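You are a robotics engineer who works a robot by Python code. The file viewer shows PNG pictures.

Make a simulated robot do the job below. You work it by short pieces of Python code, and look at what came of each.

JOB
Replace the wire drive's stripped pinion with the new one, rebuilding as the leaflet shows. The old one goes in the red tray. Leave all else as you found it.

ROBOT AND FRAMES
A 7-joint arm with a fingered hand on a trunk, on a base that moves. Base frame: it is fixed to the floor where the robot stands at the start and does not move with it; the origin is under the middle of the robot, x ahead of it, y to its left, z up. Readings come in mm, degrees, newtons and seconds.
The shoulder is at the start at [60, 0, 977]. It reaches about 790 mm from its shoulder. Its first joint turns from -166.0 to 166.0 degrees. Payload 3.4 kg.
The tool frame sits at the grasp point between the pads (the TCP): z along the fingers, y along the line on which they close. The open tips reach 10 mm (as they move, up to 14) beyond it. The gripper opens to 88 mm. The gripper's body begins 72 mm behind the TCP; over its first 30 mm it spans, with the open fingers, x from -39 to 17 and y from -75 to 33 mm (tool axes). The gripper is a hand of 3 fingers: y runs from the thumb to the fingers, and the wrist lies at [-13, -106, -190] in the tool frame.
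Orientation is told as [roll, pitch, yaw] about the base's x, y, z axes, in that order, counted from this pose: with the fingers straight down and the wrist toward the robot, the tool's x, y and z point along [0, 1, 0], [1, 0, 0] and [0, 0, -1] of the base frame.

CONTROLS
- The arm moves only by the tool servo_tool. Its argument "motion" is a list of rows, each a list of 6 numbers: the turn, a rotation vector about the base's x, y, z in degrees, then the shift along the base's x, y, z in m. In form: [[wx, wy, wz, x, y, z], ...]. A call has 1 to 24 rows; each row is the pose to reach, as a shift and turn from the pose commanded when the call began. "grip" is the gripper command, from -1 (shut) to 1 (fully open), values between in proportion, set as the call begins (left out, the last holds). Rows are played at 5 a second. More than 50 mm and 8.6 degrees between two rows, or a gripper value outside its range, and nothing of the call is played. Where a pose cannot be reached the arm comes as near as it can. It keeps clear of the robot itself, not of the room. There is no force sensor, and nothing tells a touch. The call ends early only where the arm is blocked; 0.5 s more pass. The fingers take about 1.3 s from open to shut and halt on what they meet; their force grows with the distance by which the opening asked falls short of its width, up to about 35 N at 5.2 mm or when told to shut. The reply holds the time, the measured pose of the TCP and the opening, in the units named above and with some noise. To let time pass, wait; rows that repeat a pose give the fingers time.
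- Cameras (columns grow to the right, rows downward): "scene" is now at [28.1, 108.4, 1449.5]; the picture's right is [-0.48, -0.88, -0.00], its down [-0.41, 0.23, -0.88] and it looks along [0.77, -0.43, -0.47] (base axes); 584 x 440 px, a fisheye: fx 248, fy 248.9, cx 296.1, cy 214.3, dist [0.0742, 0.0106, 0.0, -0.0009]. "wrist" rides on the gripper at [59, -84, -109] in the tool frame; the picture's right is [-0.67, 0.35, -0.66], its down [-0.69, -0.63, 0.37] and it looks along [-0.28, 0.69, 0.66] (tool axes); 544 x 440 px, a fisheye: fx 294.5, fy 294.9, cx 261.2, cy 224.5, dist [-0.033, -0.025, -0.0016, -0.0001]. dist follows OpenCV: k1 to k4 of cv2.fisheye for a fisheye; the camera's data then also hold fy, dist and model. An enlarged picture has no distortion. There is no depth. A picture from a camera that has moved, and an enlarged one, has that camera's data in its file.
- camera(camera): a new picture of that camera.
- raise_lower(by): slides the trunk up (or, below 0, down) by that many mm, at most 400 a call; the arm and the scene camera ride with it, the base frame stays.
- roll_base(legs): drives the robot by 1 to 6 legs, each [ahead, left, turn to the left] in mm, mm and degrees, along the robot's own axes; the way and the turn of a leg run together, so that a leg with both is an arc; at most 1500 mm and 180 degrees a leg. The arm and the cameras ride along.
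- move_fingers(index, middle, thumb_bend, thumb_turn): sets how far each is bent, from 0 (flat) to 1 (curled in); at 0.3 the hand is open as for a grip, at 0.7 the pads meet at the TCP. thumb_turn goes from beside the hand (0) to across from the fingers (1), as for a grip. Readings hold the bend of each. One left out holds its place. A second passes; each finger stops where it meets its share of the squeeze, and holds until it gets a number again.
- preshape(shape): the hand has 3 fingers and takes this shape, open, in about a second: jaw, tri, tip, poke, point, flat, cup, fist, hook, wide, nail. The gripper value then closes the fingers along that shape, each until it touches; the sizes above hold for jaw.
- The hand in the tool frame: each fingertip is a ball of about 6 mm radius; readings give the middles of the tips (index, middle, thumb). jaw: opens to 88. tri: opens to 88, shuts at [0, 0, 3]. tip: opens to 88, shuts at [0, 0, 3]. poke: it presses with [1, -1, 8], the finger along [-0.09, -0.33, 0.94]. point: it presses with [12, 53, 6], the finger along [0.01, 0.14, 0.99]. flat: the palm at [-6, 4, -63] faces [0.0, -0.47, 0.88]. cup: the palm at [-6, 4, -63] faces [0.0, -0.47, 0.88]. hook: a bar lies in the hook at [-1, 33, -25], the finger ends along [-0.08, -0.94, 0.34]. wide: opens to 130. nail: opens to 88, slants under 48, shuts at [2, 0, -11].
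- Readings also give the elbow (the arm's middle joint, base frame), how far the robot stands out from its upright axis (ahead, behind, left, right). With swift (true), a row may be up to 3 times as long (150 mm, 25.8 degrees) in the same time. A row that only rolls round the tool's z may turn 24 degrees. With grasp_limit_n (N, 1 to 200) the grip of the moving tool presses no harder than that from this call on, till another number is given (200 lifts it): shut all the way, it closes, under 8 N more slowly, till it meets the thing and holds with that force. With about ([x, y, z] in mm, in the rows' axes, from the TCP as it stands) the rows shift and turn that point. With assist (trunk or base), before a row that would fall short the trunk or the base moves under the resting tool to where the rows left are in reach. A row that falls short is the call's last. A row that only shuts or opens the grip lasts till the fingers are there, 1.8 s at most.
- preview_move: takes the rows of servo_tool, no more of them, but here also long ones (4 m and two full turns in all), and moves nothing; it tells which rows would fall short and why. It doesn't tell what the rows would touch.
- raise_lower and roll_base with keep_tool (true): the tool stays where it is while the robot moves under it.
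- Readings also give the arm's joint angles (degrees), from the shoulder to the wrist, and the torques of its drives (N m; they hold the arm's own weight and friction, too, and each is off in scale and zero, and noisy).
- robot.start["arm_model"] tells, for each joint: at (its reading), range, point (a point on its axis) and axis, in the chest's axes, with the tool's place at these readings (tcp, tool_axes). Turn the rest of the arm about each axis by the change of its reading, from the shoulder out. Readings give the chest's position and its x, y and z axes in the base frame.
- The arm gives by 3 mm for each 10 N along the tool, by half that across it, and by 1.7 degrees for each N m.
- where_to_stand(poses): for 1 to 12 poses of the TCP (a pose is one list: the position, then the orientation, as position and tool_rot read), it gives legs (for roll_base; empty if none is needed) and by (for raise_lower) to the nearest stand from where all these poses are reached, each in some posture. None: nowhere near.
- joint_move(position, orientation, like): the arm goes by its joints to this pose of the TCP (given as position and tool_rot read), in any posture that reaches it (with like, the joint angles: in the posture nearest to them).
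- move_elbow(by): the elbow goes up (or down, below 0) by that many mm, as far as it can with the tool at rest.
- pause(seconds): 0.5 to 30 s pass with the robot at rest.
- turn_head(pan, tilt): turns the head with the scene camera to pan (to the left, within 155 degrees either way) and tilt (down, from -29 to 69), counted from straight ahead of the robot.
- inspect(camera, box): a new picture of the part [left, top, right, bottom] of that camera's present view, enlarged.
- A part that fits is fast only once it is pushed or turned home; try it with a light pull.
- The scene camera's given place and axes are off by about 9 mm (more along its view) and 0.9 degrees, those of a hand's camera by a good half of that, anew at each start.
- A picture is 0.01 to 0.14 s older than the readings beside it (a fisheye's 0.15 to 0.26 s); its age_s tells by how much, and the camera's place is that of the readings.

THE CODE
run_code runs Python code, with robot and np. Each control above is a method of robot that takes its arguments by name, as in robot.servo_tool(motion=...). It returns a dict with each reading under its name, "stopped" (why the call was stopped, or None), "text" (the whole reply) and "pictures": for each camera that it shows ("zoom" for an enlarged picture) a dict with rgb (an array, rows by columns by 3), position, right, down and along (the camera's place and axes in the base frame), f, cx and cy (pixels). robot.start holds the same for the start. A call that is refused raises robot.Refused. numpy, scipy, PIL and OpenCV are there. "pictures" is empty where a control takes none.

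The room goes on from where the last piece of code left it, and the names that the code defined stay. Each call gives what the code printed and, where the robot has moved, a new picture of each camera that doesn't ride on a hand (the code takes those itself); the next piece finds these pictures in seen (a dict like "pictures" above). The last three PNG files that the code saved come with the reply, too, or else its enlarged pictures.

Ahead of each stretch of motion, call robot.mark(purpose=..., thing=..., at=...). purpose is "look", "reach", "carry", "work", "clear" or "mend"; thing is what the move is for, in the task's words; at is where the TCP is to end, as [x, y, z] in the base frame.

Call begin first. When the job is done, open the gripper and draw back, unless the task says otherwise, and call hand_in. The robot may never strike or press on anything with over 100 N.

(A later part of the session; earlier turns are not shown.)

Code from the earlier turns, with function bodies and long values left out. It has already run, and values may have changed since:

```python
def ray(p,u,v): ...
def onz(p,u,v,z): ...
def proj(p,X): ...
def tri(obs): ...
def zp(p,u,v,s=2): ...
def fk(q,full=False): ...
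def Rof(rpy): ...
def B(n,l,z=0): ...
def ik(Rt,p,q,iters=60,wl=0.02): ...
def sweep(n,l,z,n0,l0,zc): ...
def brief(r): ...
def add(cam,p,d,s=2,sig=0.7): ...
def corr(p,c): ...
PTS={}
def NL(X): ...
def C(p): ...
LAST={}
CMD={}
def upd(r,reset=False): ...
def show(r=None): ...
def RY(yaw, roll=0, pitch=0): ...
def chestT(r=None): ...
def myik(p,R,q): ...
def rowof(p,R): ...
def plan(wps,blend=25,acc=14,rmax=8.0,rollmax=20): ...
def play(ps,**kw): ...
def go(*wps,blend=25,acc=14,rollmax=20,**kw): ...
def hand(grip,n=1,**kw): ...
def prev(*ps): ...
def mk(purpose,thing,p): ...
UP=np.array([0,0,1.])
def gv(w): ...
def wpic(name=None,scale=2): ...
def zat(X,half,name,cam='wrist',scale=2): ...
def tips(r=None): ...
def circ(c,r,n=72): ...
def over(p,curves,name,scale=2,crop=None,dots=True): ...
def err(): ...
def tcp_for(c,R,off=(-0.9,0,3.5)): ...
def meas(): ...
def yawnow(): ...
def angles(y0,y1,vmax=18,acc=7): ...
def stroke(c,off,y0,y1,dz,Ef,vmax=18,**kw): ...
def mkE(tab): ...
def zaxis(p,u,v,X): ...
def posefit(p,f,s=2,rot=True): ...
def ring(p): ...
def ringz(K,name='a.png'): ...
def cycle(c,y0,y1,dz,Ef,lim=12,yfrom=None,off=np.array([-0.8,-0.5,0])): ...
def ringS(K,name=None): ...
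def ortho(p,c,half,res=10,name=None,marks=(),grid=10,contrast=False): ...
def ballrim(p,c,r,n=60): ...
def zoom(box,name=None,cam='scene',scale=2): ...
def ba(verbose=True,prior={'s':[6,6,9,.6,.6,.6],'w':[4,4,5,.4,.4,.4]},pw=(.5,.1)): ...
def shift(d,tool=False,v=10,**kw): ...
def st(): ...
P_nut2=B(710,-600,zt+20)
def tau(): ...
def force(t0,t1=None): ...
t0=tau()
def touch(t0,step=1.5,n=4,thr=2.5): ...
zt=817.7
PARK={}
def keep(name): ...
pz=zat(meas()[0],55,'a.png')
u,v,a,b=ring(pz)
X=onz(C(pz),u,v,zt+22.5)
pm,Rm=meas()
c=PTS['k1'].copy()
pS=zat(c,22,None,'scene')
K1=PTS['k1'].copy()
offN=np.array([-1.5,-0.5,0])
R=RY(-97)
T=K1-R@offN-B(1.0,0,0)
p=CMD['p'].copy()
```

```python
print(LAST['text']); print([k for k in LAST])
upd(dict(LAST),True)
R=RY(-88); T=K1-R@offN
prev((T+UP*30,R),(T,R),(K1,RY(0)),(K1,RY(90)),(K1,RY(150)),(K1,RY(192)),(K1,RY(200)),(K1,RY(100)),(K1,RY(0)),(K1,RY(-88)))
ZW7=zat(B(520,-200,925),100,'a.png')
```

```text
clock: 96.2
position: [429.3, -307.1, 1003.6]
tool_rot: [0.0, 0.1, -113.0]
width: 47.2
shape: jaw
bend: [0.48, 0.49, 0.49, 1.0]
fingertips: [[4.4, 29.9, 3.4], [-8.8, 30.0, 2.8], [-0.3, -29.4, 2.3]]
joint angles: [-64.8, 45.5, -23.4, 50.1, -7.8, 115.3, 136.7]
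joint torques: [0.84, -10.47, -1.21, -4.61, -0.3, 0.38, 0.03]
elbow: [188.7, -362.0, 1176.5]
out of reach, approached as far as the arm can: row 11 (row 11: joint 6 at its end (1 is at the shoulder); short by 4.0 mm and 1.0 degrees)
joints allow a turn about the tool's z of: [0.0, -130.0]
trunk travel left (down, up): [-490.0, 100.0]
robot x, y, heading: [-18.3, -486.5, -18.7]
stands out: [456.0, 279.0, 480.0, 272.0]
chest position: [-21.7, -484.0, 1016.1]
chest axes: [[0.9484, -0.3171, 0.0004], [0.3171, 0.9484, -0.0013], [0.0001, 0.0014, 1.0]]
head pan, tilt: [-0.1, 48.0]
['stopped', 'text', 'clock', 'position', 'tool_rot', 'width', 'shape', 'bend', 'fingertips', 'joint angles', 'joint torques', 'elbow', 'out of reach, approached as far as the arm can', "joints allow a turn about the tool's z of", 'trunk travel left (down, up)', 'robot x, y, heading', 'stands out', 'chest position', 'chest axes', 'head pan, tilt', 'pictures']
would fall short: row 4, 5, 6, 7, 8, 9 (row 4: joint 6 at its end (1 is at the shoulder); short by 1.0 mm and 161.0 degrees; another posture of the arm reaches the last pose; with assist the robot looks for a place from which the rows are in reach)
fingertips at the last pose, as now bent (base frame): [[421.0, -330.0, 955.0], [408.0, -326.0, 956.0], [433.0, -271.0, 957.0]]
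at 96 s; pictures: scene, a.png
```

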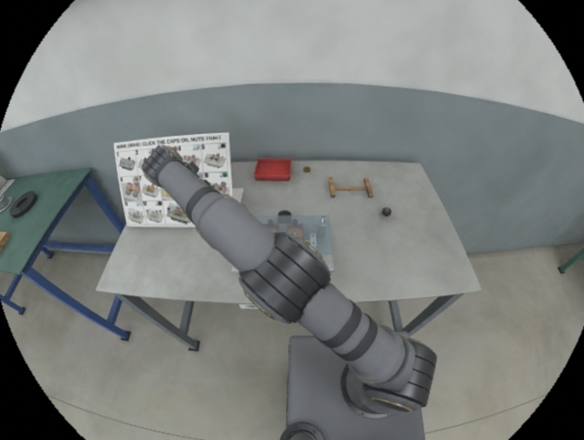

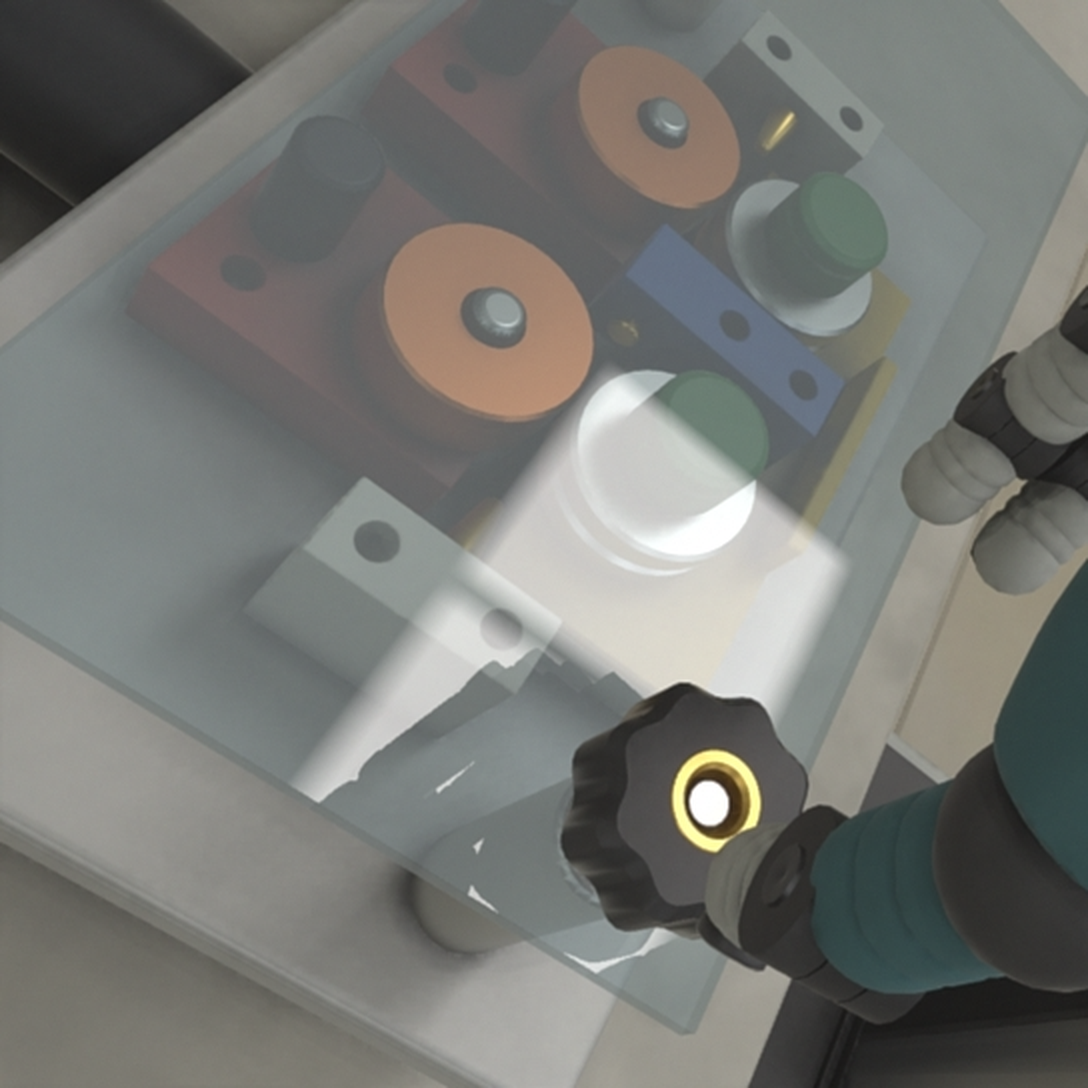

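```python
def rows(ps):
    out=[];pr=np.zeros(3)
    for p,R in ps:
        r=np.array(rowof(p,R)); v=r[:3]; a=np.linalg.norm(v)
        if a>1e-6:
            cands=[v/a*(a+360*k) for k in (-2,-1,0,1)]; v=min(cands,key=lambda c:np.linalg.norm(c-pr))
        pr=v; out.append([float(x) for x in np.r_[v,r[3:]]])
    return out
def play(ps,**kw):
    n=int(np.ceil(len(ps)/24)); m=int(np.ceil(len(ps)/n))
    for i in range(0,len(ps),m):
        ch=ps[i:i+m]
        r=robot.servo_tool(motion=rows(ch),**kw); kw.pop('grip',None)
        CMD['p'],CMD['R']=np.array(ch[-1][0],float),ch[-1][1]
        short=any('out of reach' in k for k in r)
        upd(r,short)
        if r['stopped'] or short: print('STOP',r['text']); raise RuntimeError('move ended early')
    return r
def prev(*ps):
    r=robot.preview_move(motion=rows(ps)); print(r['text'].split('\n')[0])
prev((T+UP*30,R),(T,R),(K1,RY(0)),(K1,RY(90)),(K1,RY(150)),(K1,RY(192)),(K1,RY(200)),(K1,RY(100)),(K1,RY(0)),(K1,RY(-88)))
f7=dict(k1=(717,801),wL1=(502,627),wL2=(377,541),pL=(503,310),pR=(670,120),rLL=(242,273),rRL=(460,76),b1=(803,384),b2=(735,325),wR1=(851,119),wR2=(779,47),bBR=(667,226),bBL=(627,273),capR=(845,223),cFL=(696,1025))
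posefit(ZW7,f7); add('w',ZW7,f7,sig=1)
sd=ba()
for n in ('k1','k2','capL','capR','pL','pR','wR1','cFL','cFR','cBL','cBR','b1','b2','yFL','yFR','sp'): print(n,NL(PTS[n]),sd[n])
```

```text
would fall short: row 7 (row 7: joint 6 at its end (1 is at the shoulder); short by 1.0 mm and 4.0 degrees; another posture of the arm reaches the last pose; with assist the robot looks for a place from which the rows are in reach)
true-reading [0.76, -0.21, -1.04] [-0.21, 0.12, -0.12] res [0.8, -1.3, 0.1, 0.6, 1.0, 0.1, -0.7, 0.5, 0.5, -1.9, 2.7, -0.4, -0.1, 1.0, 0.2, 0.2, -0.1, -0.0, -0.4, 0.1, -0.6, 0.7, -0.6, -1.3, -0.8, 0.4, -0.8, -1.4, -1.7, 2.2]
cal [-6.45, 11.18, 3.84, -0.23, -0.92, -0.19] [7.13, 4.27, -5.3, 0.13, -0.48, -0.22] sd [1.15, 1.26, 1.36, 0.1, 0.1, 0.09, 0.71, 0.5, 0.74, 0.09, 0.1, 0.1]
rms 0.6838029358547296 big [('capL', 2, [2.9, -1.1]), ('pR', 5, [-0.5, 2.5])]
  pose 0 s [-0.06, -0.21, 0.02, 0.03, -0.03, 0.02]
  pose 1 s [0.11, 0.09, -0.08, 0.0, 0.04, -0.01]
  pose 2 w [0.25, -0.11, -0.12, 0.05, 0.09, 0.01]
  pose 3 s [-0.01, 0.12, 0.07, -0.02, 0.0, -0.03]
  pose 4 w [-0.07, 0.8, -0.17, -0.11, -0.02, -0.06]
  pose 5 w [-0.59, 0.64, 0.11, -0.05, -0.06, 0.09]
  pose 6 s [-0.02, 0.02, -0.02, -0.01, -0.01, 0.0]
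  pose 7 w [-0.04, -0.6, -0.05, 0.06, -0.01, 0.01]
  pose 8 w [0.06, -0.45, 0.27, 0.03, -0.05, -0.04]
  pose 9 w [0.9, 0.04, -0.15, 0.04, 0.03, -0.05]
  pose 10 s [-0.04, 0.02, 0.01, -0.01, -0.01, 0.01]
  pose 11 w [-0.28, -0.11, 0.07, -0.03, 0.0, 0.04]
k1 [ 497.7 -149.8  962.1] [0.5 0.5 0.8]
k2 [ 580.6 -365.4  961.9] [0.3 0.3 0.8]
capL [ 518.5 -223.9  929.6] [0.5 0.4 0.9]
capR [ 519.2 -291.8  929.8] [0.4 0.3 0.9]
pL [ 559.5 -223.4  917.3] [0.4 0.4 0.9]
pR [ 560.2 -291.4  917.4] [0.3 0.3 0.9]
wR1 [ 528.1 -339.9  913.9] [0.3 0.3 0.9]
cFL [ 475.7 -130.5  939.7] [0.6 0.5 0.9]
cFR [ 478.7 -386.2  939.6] [0.5 0.5 0.9]
cBL [ 599.3 -128.6  939.7] [0.7 0.5 0.9]
cBR [ 603.1 -384.8  940.8] [1.9 1.4 3.4]
b1 [ 504.6 -258.   918. ] [0.4 0.4 0.9]
b2 [ 523.7 -257.8  918. ] [0.4 0.3 0.9]
yFL [ 484.4 -192.4  897.2] [0.6 0.5 1. ]
yFR [ 485.7 -324.3  897.7] [0.4 0.3 0.9]
sp [ 769.1 -235.2  819.5] [1.  0.7 1.3]
at 96 s; pictures: scene
```

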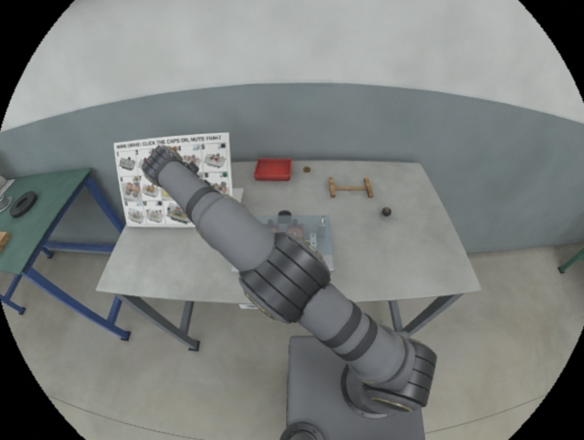

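```python
K1=PTS['k1'].copy(); K1[2]=958.8
R=RY(-88); T=K1-R@offN
mk('reach','left nut',T)
go((T+UP*25,R,15),(T,R,12),blend=10); st()
def ringtool(z,name=None,K=None):
    pm,Rm=meas(); p=zat(pm if K is None else K,55,name); u,v,a,b=ring(p); X=onz(C(p),u,v,z)
    print('ring NL',NL(X),'in tool',Rm.T@(X-pm),'ell %.1f %.1f'%(a,b)); return Rm.T@(X-pm)
o=ringtool(962.1,'a.png'); pm,Rm=meas(); print('by reading',Rm.T@(PTS['k1']-pm))
```

```text
t 97.7 stop None NL [498.56, -150.47, 959.6] rot [-0.1, -0.1, -106.3] err [-0.65, -0.21, 0.8] w 47.2 q [-67.9, 44.5, -22.2, 60.0, -9.8, 105.2, 135.4] chest z 1016.1
   tips [[4.4, 29.9, 3.4], [-8.8, 30.0, 2.8], [-0.3, -29.4, 2.3]] tau [0.28, -10.6, -1.5, -4.29, -0.3, 0.24, 0.12]
ring NL [ 498.5 -149.7  962.1] in tool [ 0.  -0.8 -2.5] ell 93.3 125.0
by reading [-0.8 -0.7 -2.5]
at 98 s; pictures: scene, a.png
```

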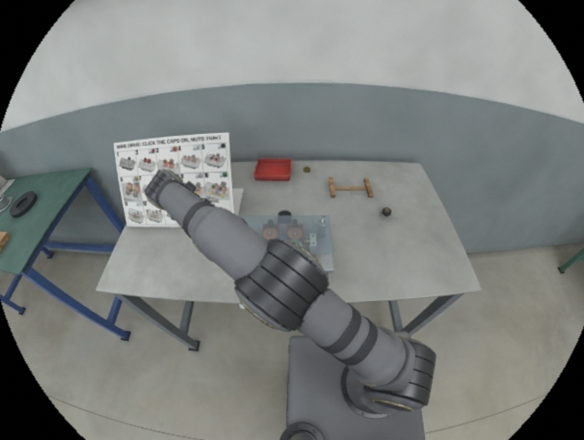

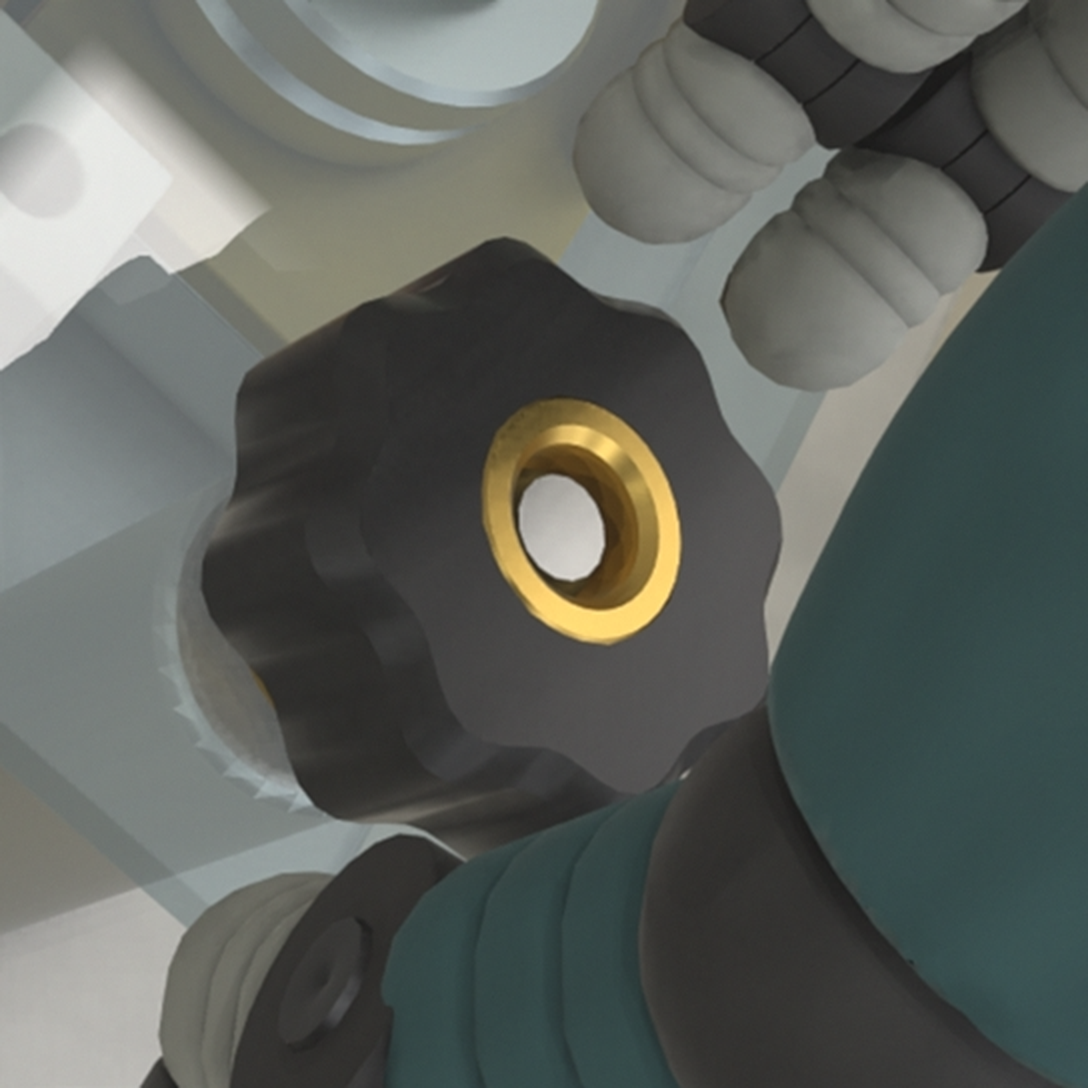

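```python
E1=mkE({-90:(-0.65,-0.2,0.3),45:(-1.2,-0.7,0.3),190:(-0.65,-0.2,0.3)})
offN=np.array([-1.2,-0.6,0])
mk('work','left nut',K1)
t0=tau(); hand(gv(22),grasp_limit_n=25); st(); print(force(t0))
stroke(K1,offN,-88,187,1.0,E1,vmax=16); st()
t1=tau(); ringtool(963.1,'a.png')
hand(gv(44)); st(); print('force was',force(tau(),t1)); ringtool(963.1,'b.png'); print(ringS(PTS['k1'],'c.png'))
```

```text
t 99.2 stop None NL [497.39, -149.8, 959.5] rot [-0.1, -0.1, -106.2] err [-1.82, 0.46, 0.7] w 23.9 q [-67.9, 44.5, -22.1, 60.0, -9.8, 105.2, 135.4] chest z 1016.1
   tips [[6.2, 18.6, 2.9], [-8.6, 17.2, 1.7], [-0.7, -17.9, 2.4]] tau [1.46, -10.99, -2.41, -3.97, -0.84, 0.59, 0.15]
[-0.8  2.7 -1. ]
t 103.7 stop None NL [499.73, -150.5, 960.4] rot [0.0, 0.4, 168.6] err [1.82, 0.36, 0.9] w 23.8 q [-37.9, 49.5, 4.8, 48.5, 17.7, 112.0, -142.8] chest z 1017.5
   tips [[3.9, 17.5, 2.6], [-9.4, 15.4, 1.9], [-0.8, -19.0, 3.1]] tau [0.26, -10.13, 0.43, -3.19, -0.07, 1.56, 0.19]
ring NL [ 497.5 -149.4  963.1] in tool [-1.4  2.  -2.7] ell 92.2 124.8
t 105.1 stop None NL [497.54, -151.85, 957.6] rot [0.3, 0.1, 168.6] err [-0.36, -0.99, -1.9] w 43.4 q [-38.0, 49.7, 4.8, 48.4, 17.8, 112.4, -142.6] chest z 1016.8
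   tips [[5.1, 27.6, 4.2], [-9.4, 27.5, 3.1], [0.0, -28.8, 2.0]] tau [0.47, -11.19, 0.52, -4.65, 0.25, 0.43, 0.08]
force was [4.3 4.6 1.5]
ring NL [ 497.9 -150.1  963.1] in tool [-1.7 -0.6 -5.5] ell 92.7 125.7
None
at 105 s; pictures: scene, a.png, b.png, c.png
```

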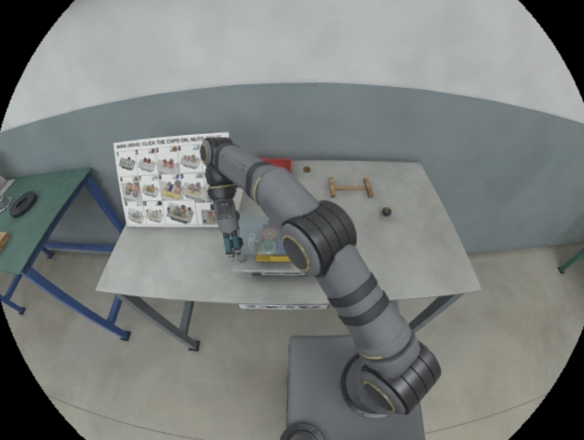

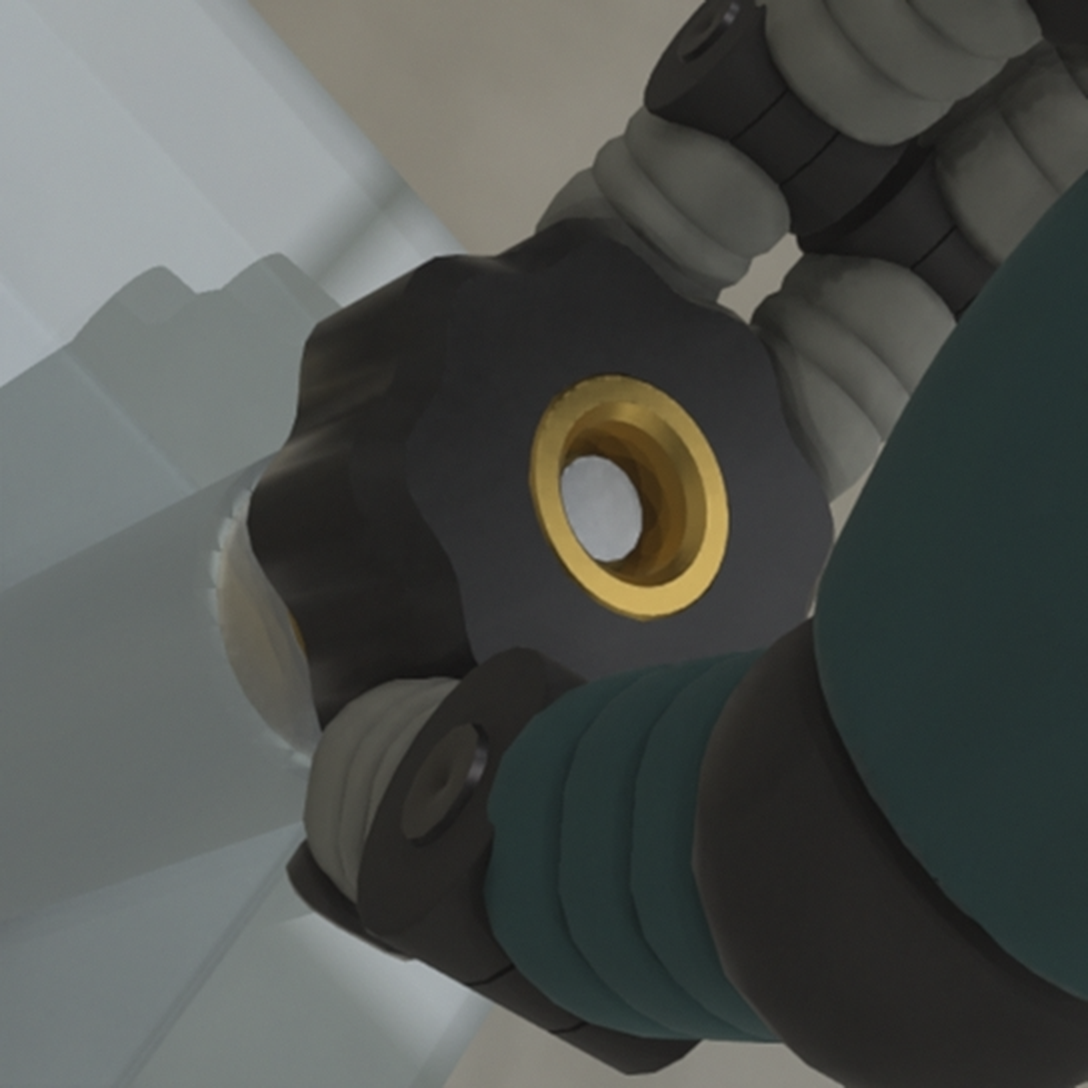

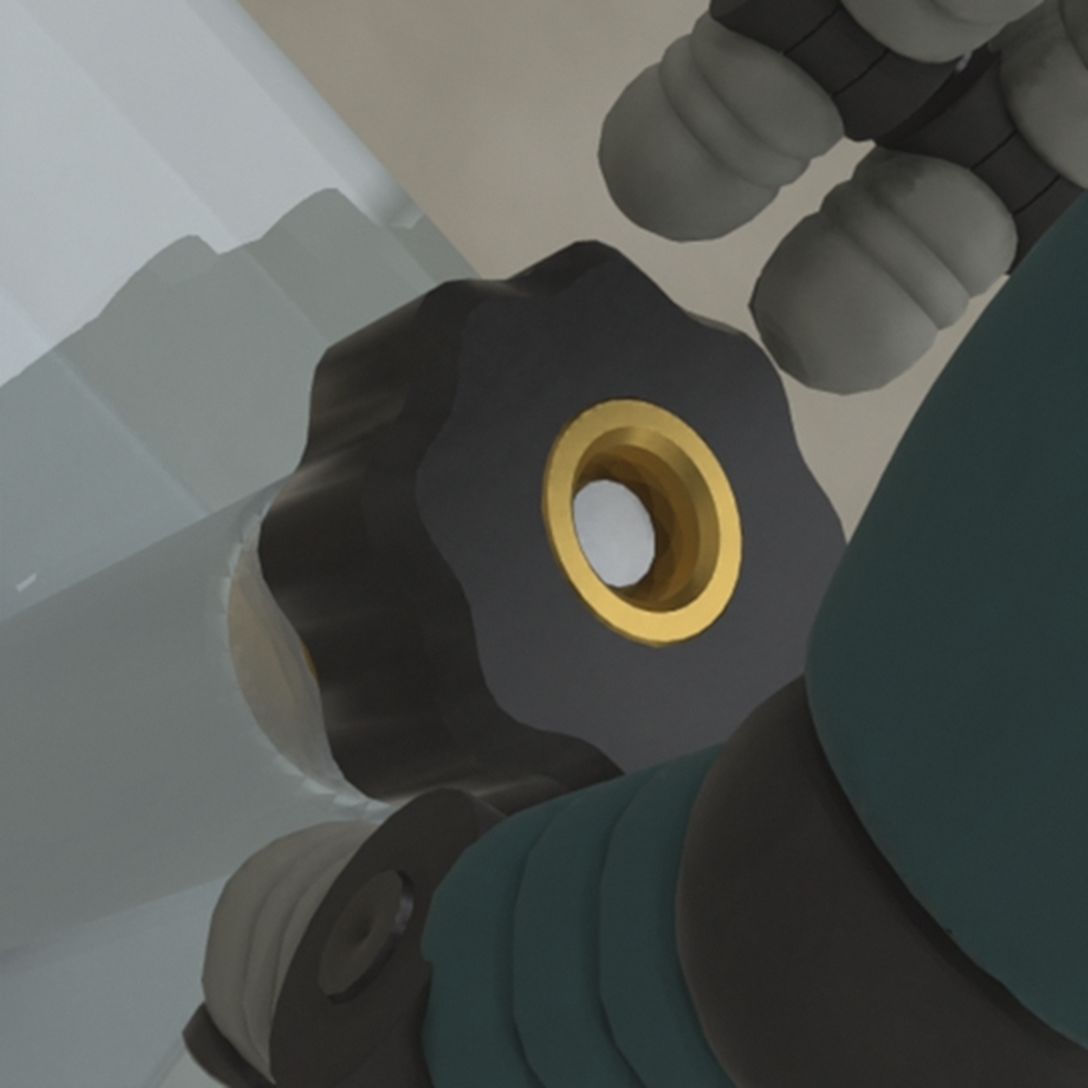

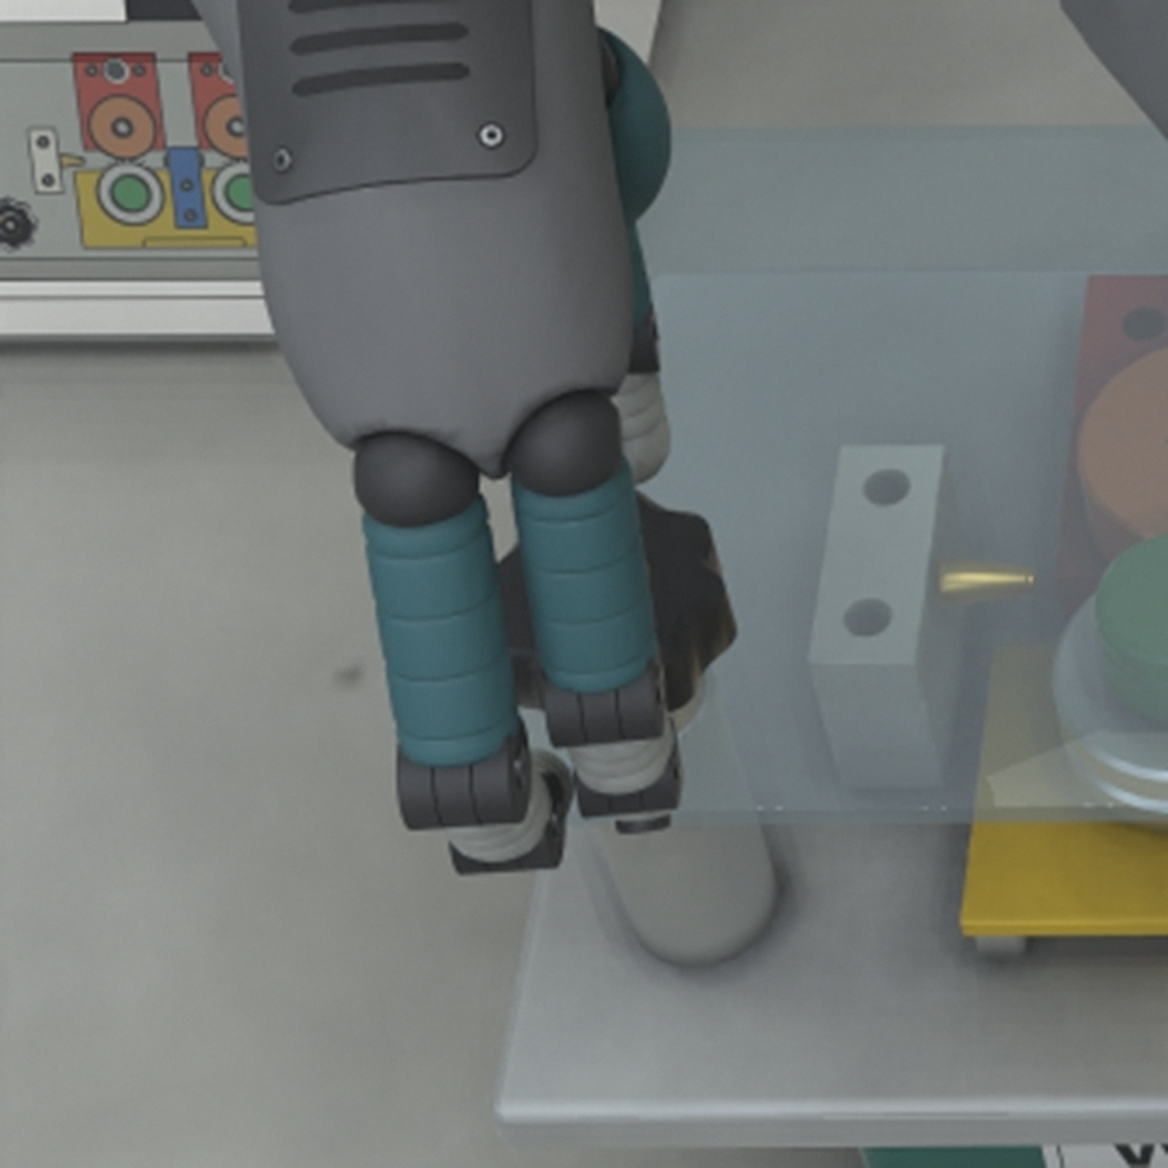

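```python
E1=mkE({-90:(-0.8,0,0.3),45:(-1.2,-0.7,0),190:(-0.4,-0.6,-0.8)})
tfree187=tau(); yf=187; c1=K1.copy()
for i in range(3):
    c1[2]=958.8+0.95*(i+1)
    if i: hand(gv(44))
    stroke(c1,offN,yf,-90,0,E1,vmax=22); e0=NL(err())
    hand(gv(24),grasp_limit_n=14); print('start err',e0,NL(err()),LAST['width'])
    stroke(c1,offN,-90,189,1.0,E1,vmax=17); yf=189; st(); F=force(tfree187); print('F',F)
    tp=np.array(LAST['fingertips'])
    if abs(tp[2,0])>3 or np.linalg.norm(F)>20: break
print(i); ringtool(962.1+3.75,'a.png')
```

```text
start err [-1.5 -0.6  0.5] [-1.2 -0.4  0.4] 25.3
t 115.0 stop None NL [498.21, -150.05, 962.0] rot [0.0, 0.1, 170.6] err [0.52, 0.43, 0.46] w 25.4 q [-38.4, 50.3, 4.6, 47.2, 17.2, 113.6, -144.3] chest z 1017.1
   tips [[5.1, 17.5, 3.7], [-8.5, 16.6, 3.5], [0.6, -22.1, 2.7]] tau [0.15, -11.15, 0.47, -4.37, 0.21, 0.33, 0.09]
F [ 0.1 -0.1  0.7]
start err [-0.6 -1.   0.1] [-0.5 -0.5 -0.2] 26.8
t 127.0 stop None NL [497.7, -151.38, 961.6] rot [-0.2, -0.2, 170.9] err [0.01, -0.89, -0.89] w 25.4 q [-38.8, 50.3, 3.7, 46.8, 17.9, 114.2, -144.9] chest z 1014.8
   tips [[5.0, 17.2, 3.5], [-8.7, 16.6, 2.0], [-0.1, -21.4, 3.4]] tau [-0.44, -11.21, 1.07, -4.22, 0.35, 1.37, 0.11]
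F [ 3.8  2.1 -1. ]
start err [-0.1 -0.1 -0.5] [ 0.4  1.7 -0.5] 27.5
t 138.4 stop None NL [498.31, -150.34, 963.2] rot [-0.3, -0.3, 170.9] err [0.61, 0.15, -0.24] w 25.8 q [-39.2, 50.4, 2.5, 46.4, 18.7, 114.5, -145.1] chest z 1017.1
   tips [[4.4, 17.7, 2.9], [-8.8, 17.5, 3.0], [-0.1, -20.4, 2.5]] tau [-0.16, -11.81, 1.18, -3.54, 0.42, 1.33, 0.11]
F [ 4.2  2.1 -0.7]
2
ring NL [ 498.1 -149.3  965.9] in tool [-1.   0.1 -2.6] ell 91.1 124.9
at 138 s; pictures: scene, a.png
```

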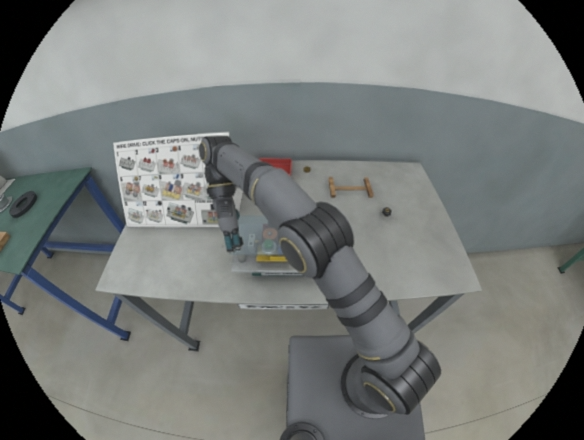

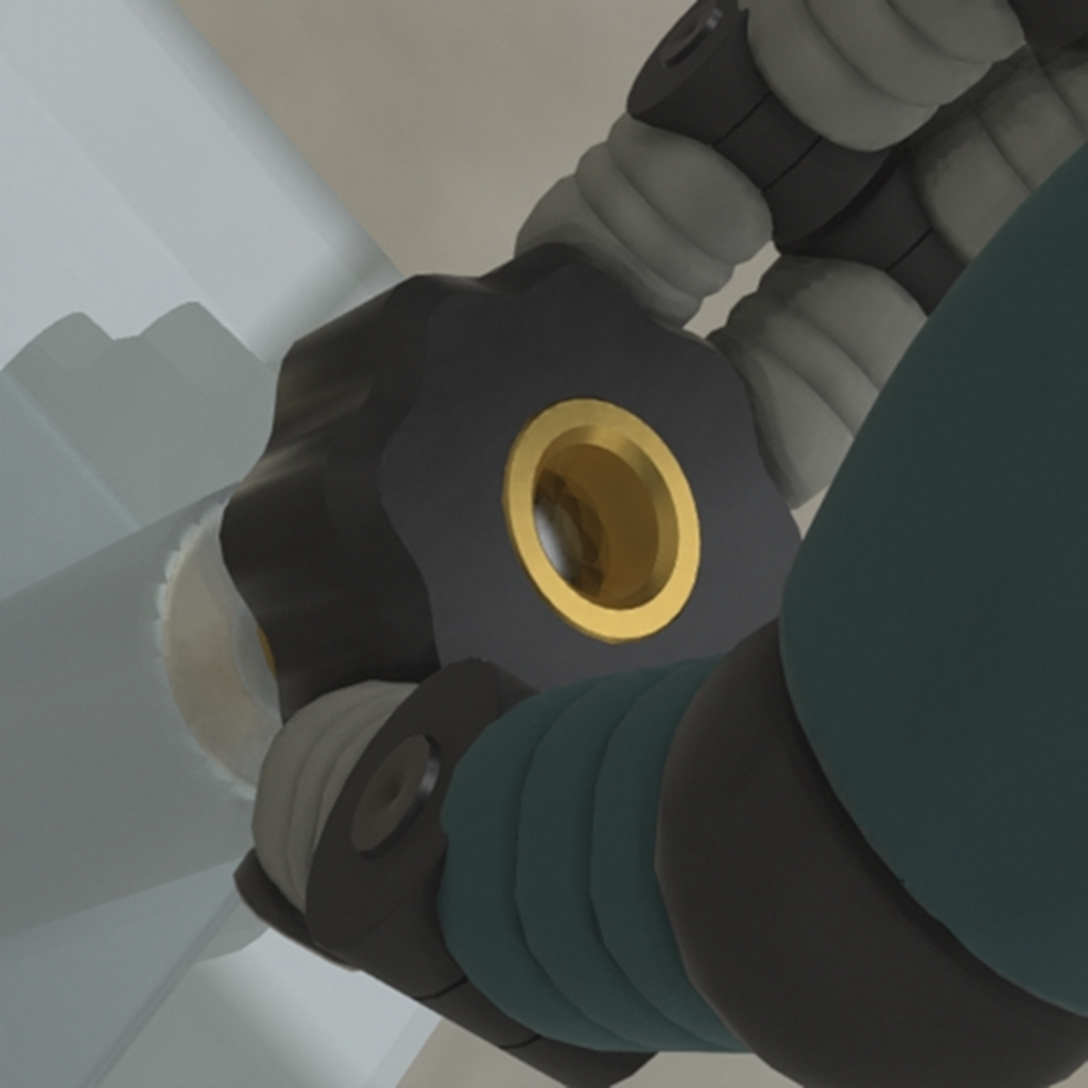

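```python
c1[2]=962.5
hand(gv(44)); stroke(c1,offN,189,-36,0,E1,vmax=22); st(); ringtool(965.85); t0=tau()
hand(gv(24),grasp_limit_n=14); st(); print(force(t0))
ps=[(c1+UP*max(0,(y+36)/65*0.3+max(0,y-10)/19*3)-RY(y)@offN-E1(y),RY(y)) for y in angles(-36,29,14)]
play(ps); st(); ringz(PTS['k1'],'a.png'); print(ringS(PTS['k1'],'b.png'))
```

```text
t 143.0 stop None NL [498.37, -149.26, 962.5] rot [0.2, 0.0, -54.2] err [-1.47, -0.35, 0.18] w 43.4 q [-75.6, 22.7, -19.2, 91.8, -31.4, 71.7, 104.9] chest z 1015.2
   tips [[5.2, 27.7, 3.8], [-9.6, 28.2, 2.9], [0.3, -29.3, 2.0]] tau [0.42, -7.78, -0.97, -5.02, -0.37, 0.16, 0.1]
ring NL [ 498.  -150.3  965.9] in tool [-1.1  0.3 -3.4] ell 92.6 125.1
t 144.4 stop None NL [498.15, -149.23, 962.0] rot [0.1, -0.1, -54.1] err [-1.7, -0.32, -0.32] w 27.2 q [-75.6, 22.8, -19.2, 91.9, -31.4, 71.7, 104.8] chest z 1015.2
   tips [[4.9, 18.3, 3.5], [-9.0, 17.9, 2.6], [0.2, -19.0, 1.6]] tau [0.42, -8.72, -1.14, -4.92, -0.55, 0.06, 0.11]
[-0.4 -0.1 -0.8]
Traceback (most recent call last):
  File "code49", line 6, in <module>
    play(ps); st(); ringz(PTS['k1'],'a.png'); print(ringS(PTS['k1'],'b.png'))
    ~~~~^^^^
  File "code45", line 14, in play
    r=robot.servo_tool(motion=rows(ch),**kw); kw.pop('grip',None)
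Refused: row 5 steps farther than a row can; nothing moved
at 144 s; pictures: scene, 208_zoom.png
```

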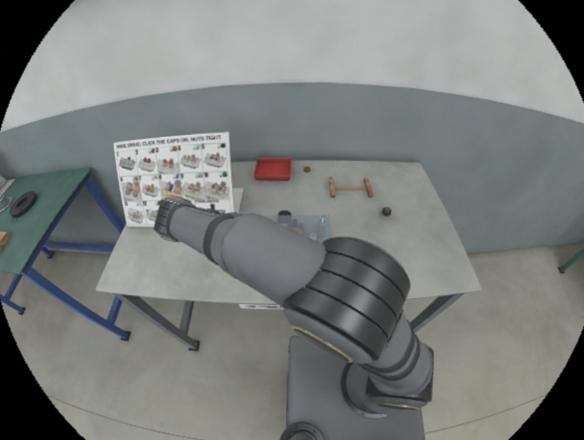

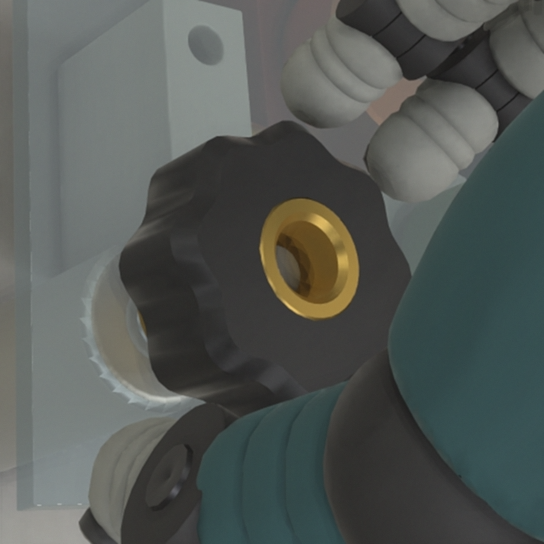

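```python
ps=[(c1+UP*max(0,(y+36)/65*0.3+max(0,y-10)/19*3)-RY(y)@offN-E1(y),RY(y)) for y in angles(-36,29,8.3)]
play(ps); st(); ringz(PTS['k1'],'a.png'); print(ringS(PTS['k1'],'b.png'))
```

```text
t 146.9 stop None NL [497.77, -148.41, 966.9] rot [0.0, -0.1, 10.7] err [-1.02, -0.56, 1.14] w 24.8 q [-64.2, 3.1, -15.0, 115.5, -24.3, 28.2, 38.3] chest z 1015.2
   tips [[5.8, 18.0, 2.7], [-9.4, 16.0, 3.0], [-0.5, -21.9, 2.8]] tau [0.44, -6.04, 0.27, -4.94, 0.0, -0.41, 0.05]
ring z 969.80 miss 0.17  ell 94 124 in tool [-1.  -0.7 -2.9]
None
at 147 s; pictures: scene, a.png, b.png
```

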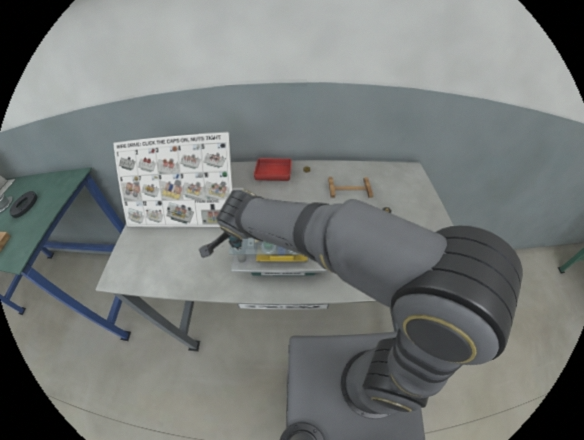

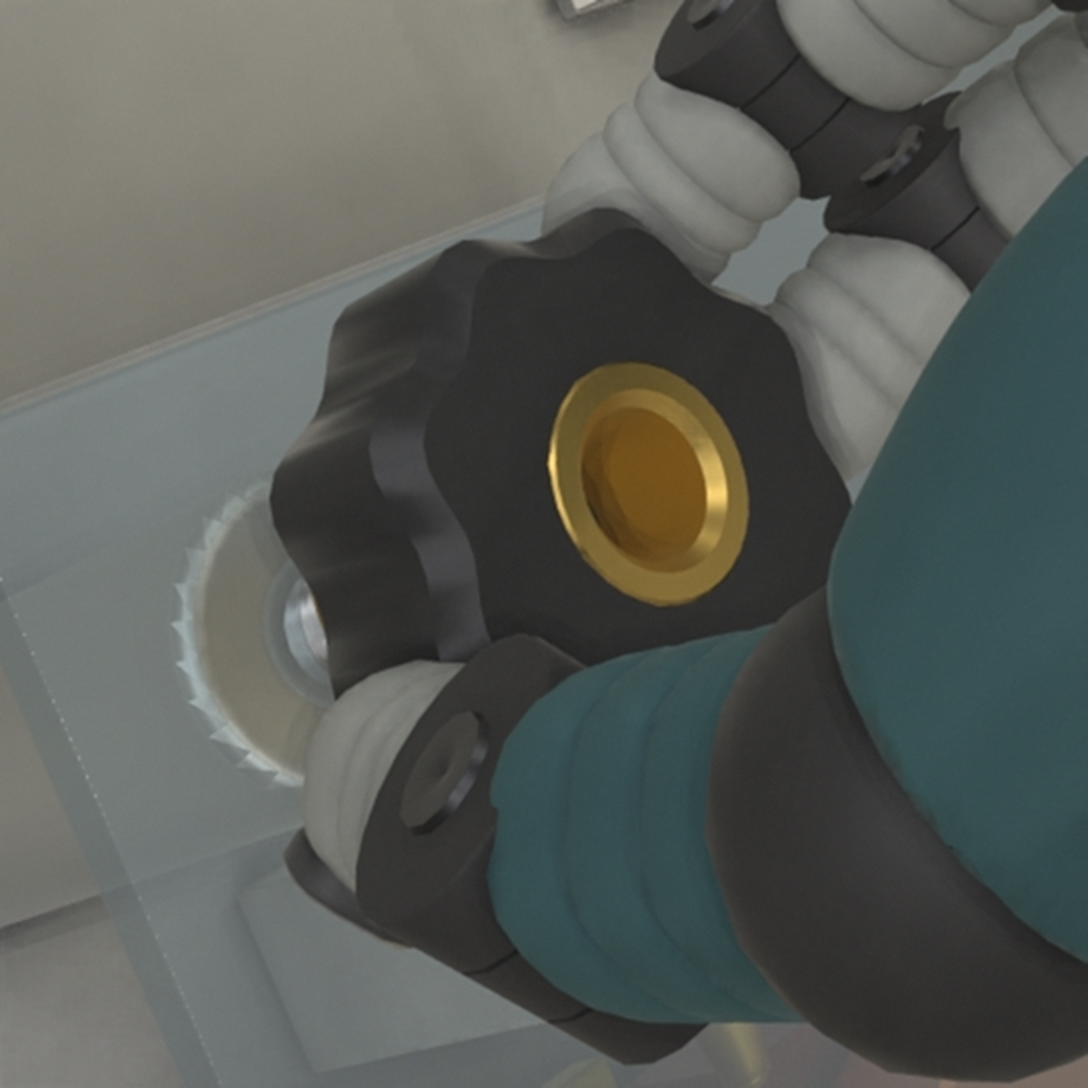

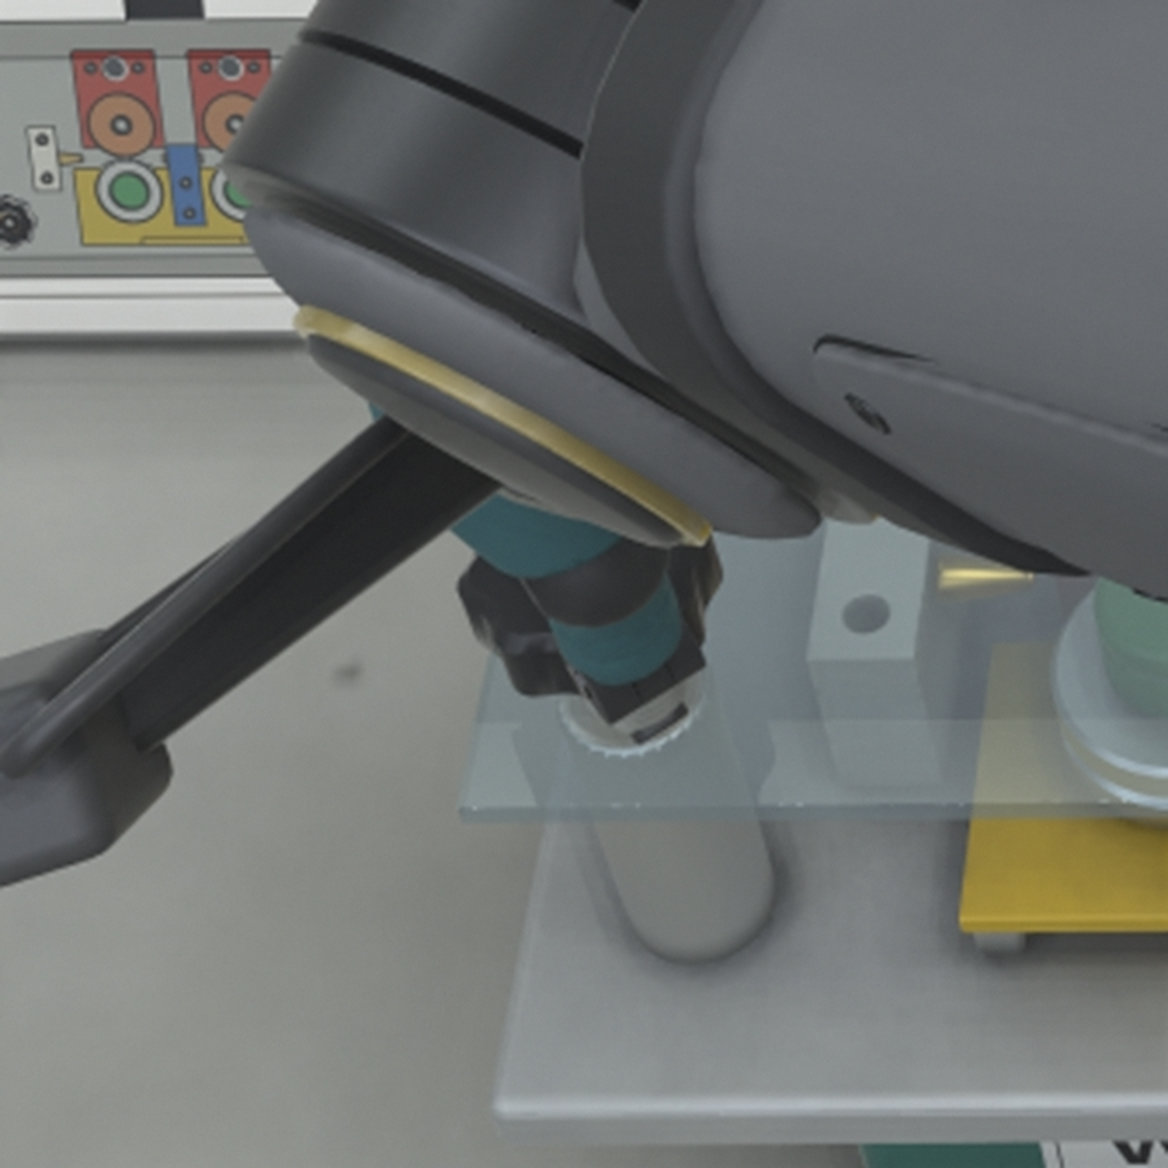

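```python
G_nut1=(meas(),CMD['p'].copy(),CMD['R'].copy(),LAST['fingertips'])
P=B(710,-672,837.6); mk('carry','left nut',P)
R=CMD['R']; p=CMD['p'].copy()
go((p+UP*28,R,7),(B(620,-430,1005),R,45),(P+UP*60,R,45),(P+UP*2.5,R,14),blend=25); st()
t0=tau(); touch(t0,step=1.8,n=4,thr=1.5); keep('nut1')
mk('clear','left nut',CMD['p']+UP*60)
hand(gv(48)); st(); PARK['nut1']['o']=ringtool(zt+22.5,'a.png'); PARK['nut1']['popen']=meas()
```

```text
t 152.8 stop None NL [709.26, -673.88, 841.7] rot [0.0, 0.2, 10.8] err [-0.74, -1.88, 1.6] w 24.8 q [6.6, 57.9, -42.8, 70.3, 79.7, 65.3, -97.7] chest z 1015.3
   tips [[4.6, 18.7, 3.5], [-9.4, 16.0, 3.0], [0.7, -20.0, 1.7]] tau [0.42, -11.49, -3.04, -4.08, 0.46, 0.13, 0.08]
   z 840.1 NL [ 708.6 -673.8] err [-1.4 -1.8  1.8] F [ 0.1 -0.1  0.2] 24.2
   z 839.7 NL [ 708.7 -673.7] err [-1.3 -1.7  3.2] F [-0.9  0.2  3. ] 24.6
t 155.6 stop None NL [709.14, -672.23, 837.3] rot [0.0, 0.2, 10.8] err [-0.86, -0.23, 0.8] w 46.7 q [6.5, 58.1, -42.6, 70.6, 79.9, 64.9, -98.0] chest z 1015.3
   tips [[5.2, 28.9, 3.5], [-10.4, 29.4, 3.5], [0.5, -31.3, 3.3]] tau [0.37, -11.38, -3.05, -3.97, 0.45, 0.11, 0.08]
ring NL [ 709.4 -673.5  840.2] in tool [-1.2 -0.4 -2.9] ell 94.2 126.7
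at 156 s; pictures: scene, a.png
```

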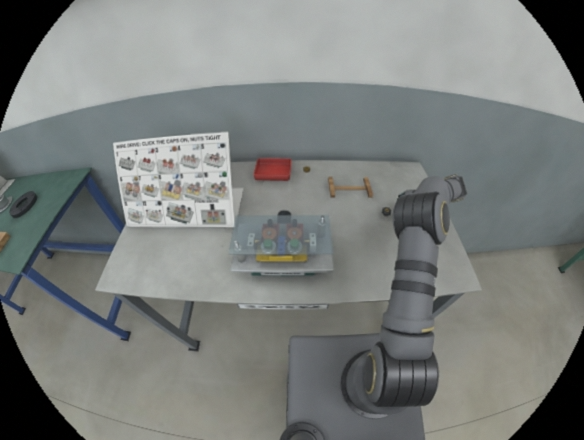

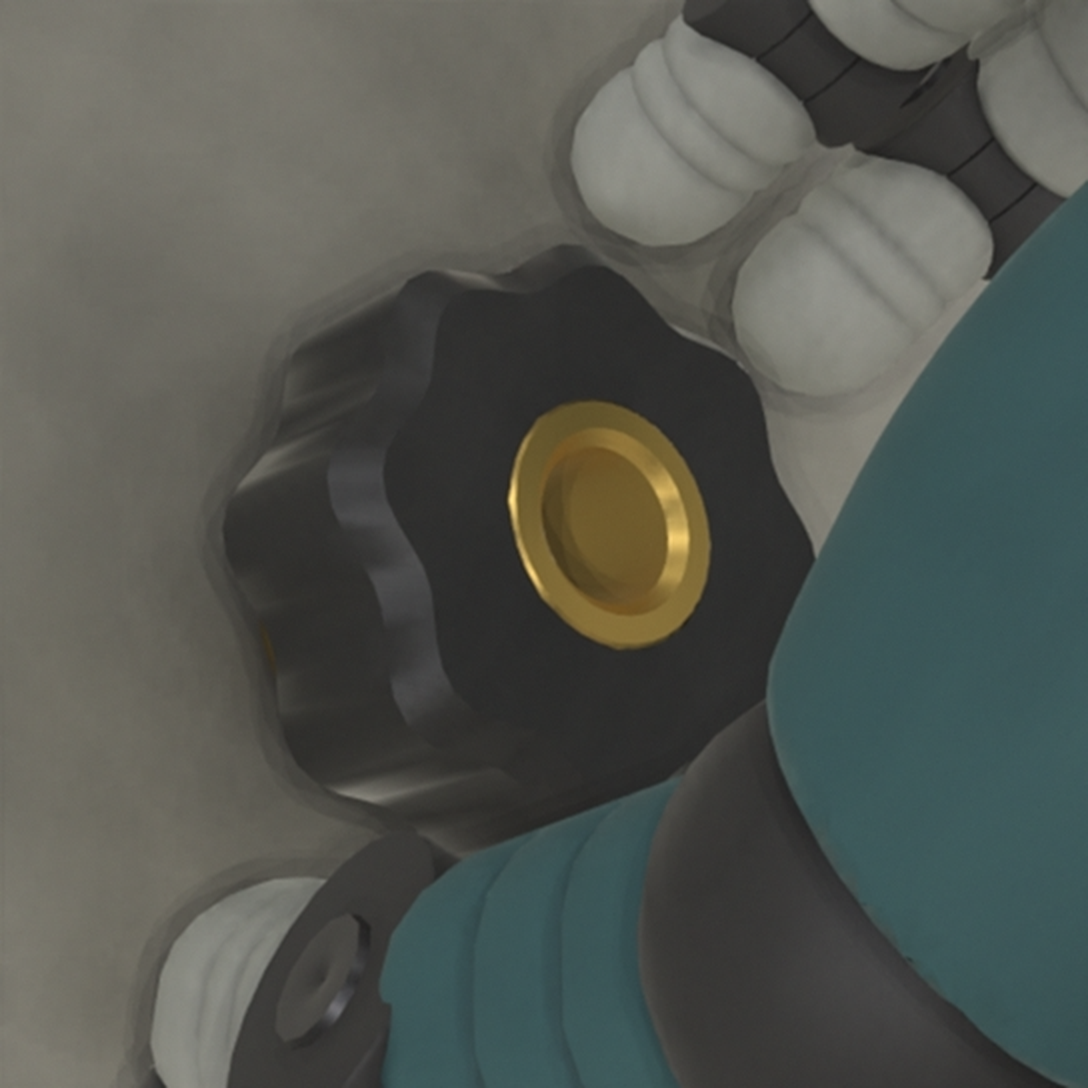

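```python
cc=(PTS['cFR']+PTS['cBL'])/2; cc[2]=937.7
d=NL(PTS['cFL']-PTS['cFR']); d2=NL(PTS['k1']-PTS['k2']); d3=NL(PTS['wL1']+PTS['wL2']-PTS['wR1']-PTS['wR2'])
YD=float(np.degrees(np.arctan2(-d3[0],d3[1]))); print(np.degrees(np.arctan2(-d[0],d[1])),YD,NL(cc),NL((PTS['k1']+PTS['k2'])/2))
R0=RY(YD)
mk('reach','cover',cc-UP*11)
p=CMD['p'].copy()
go((p+UP*50,CMD['R'],25),(B(620,-470,1010),RY(12),45),(cc+UP*55+B(5,-40),R0,45),(cc+UP*25,R0,25),blend=40,grip=1); st()
upd(robot.preshape(shape='wide')); st(); print(LAST['bend'])
Wc=wpic('a.png'); pS=zat(cc,50,'b.png','scene')
```

```text
0.669243367721986 0.6482772073542469 [ 539.  -257.4  937.7] [ 539.2 -257.6  962. ]
t 160.2 stop None NL [538.47, -258.39, 962.9] rot [0.2, -0.1, -17.5] err [-0.49, -0.97, 0.2] w 82.0 q [-52.7, -2.5, -13.4, 122.3, -39.8, 36.2, 66.0] chest z 1016.9
   tips [[4.3, 49.1, 3.8], [-8.8, 49.5, 4.4], [-0.3, -49.5, 1.0]] tau [0.77, -4.99, -0.05, -4.69, -0.2, -0.28, 0.04]
t 161.1 stop None NL [538.5, -258.49, 962.8] rot [0.2, -0.1, -17.5] err [-0.46, -1.07, 0.1] w 126.9 q [-52.6, -2.5, -13.4, 122.3, -39.8, 36.2, 66.0] chest z 1016.9
   tips [[4.8, 73.1, -11.8], [-9.3, 69.6, -10.1], [-0.7, -71.0, -12.8]] tau [0.41, -4.56, 0.12, -4.99, -0.24, -0.23, 0.09]
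[0.11, 0.16, 0.0, 1.0]
at 161 s; pictures: scene, a.png, b.png
```

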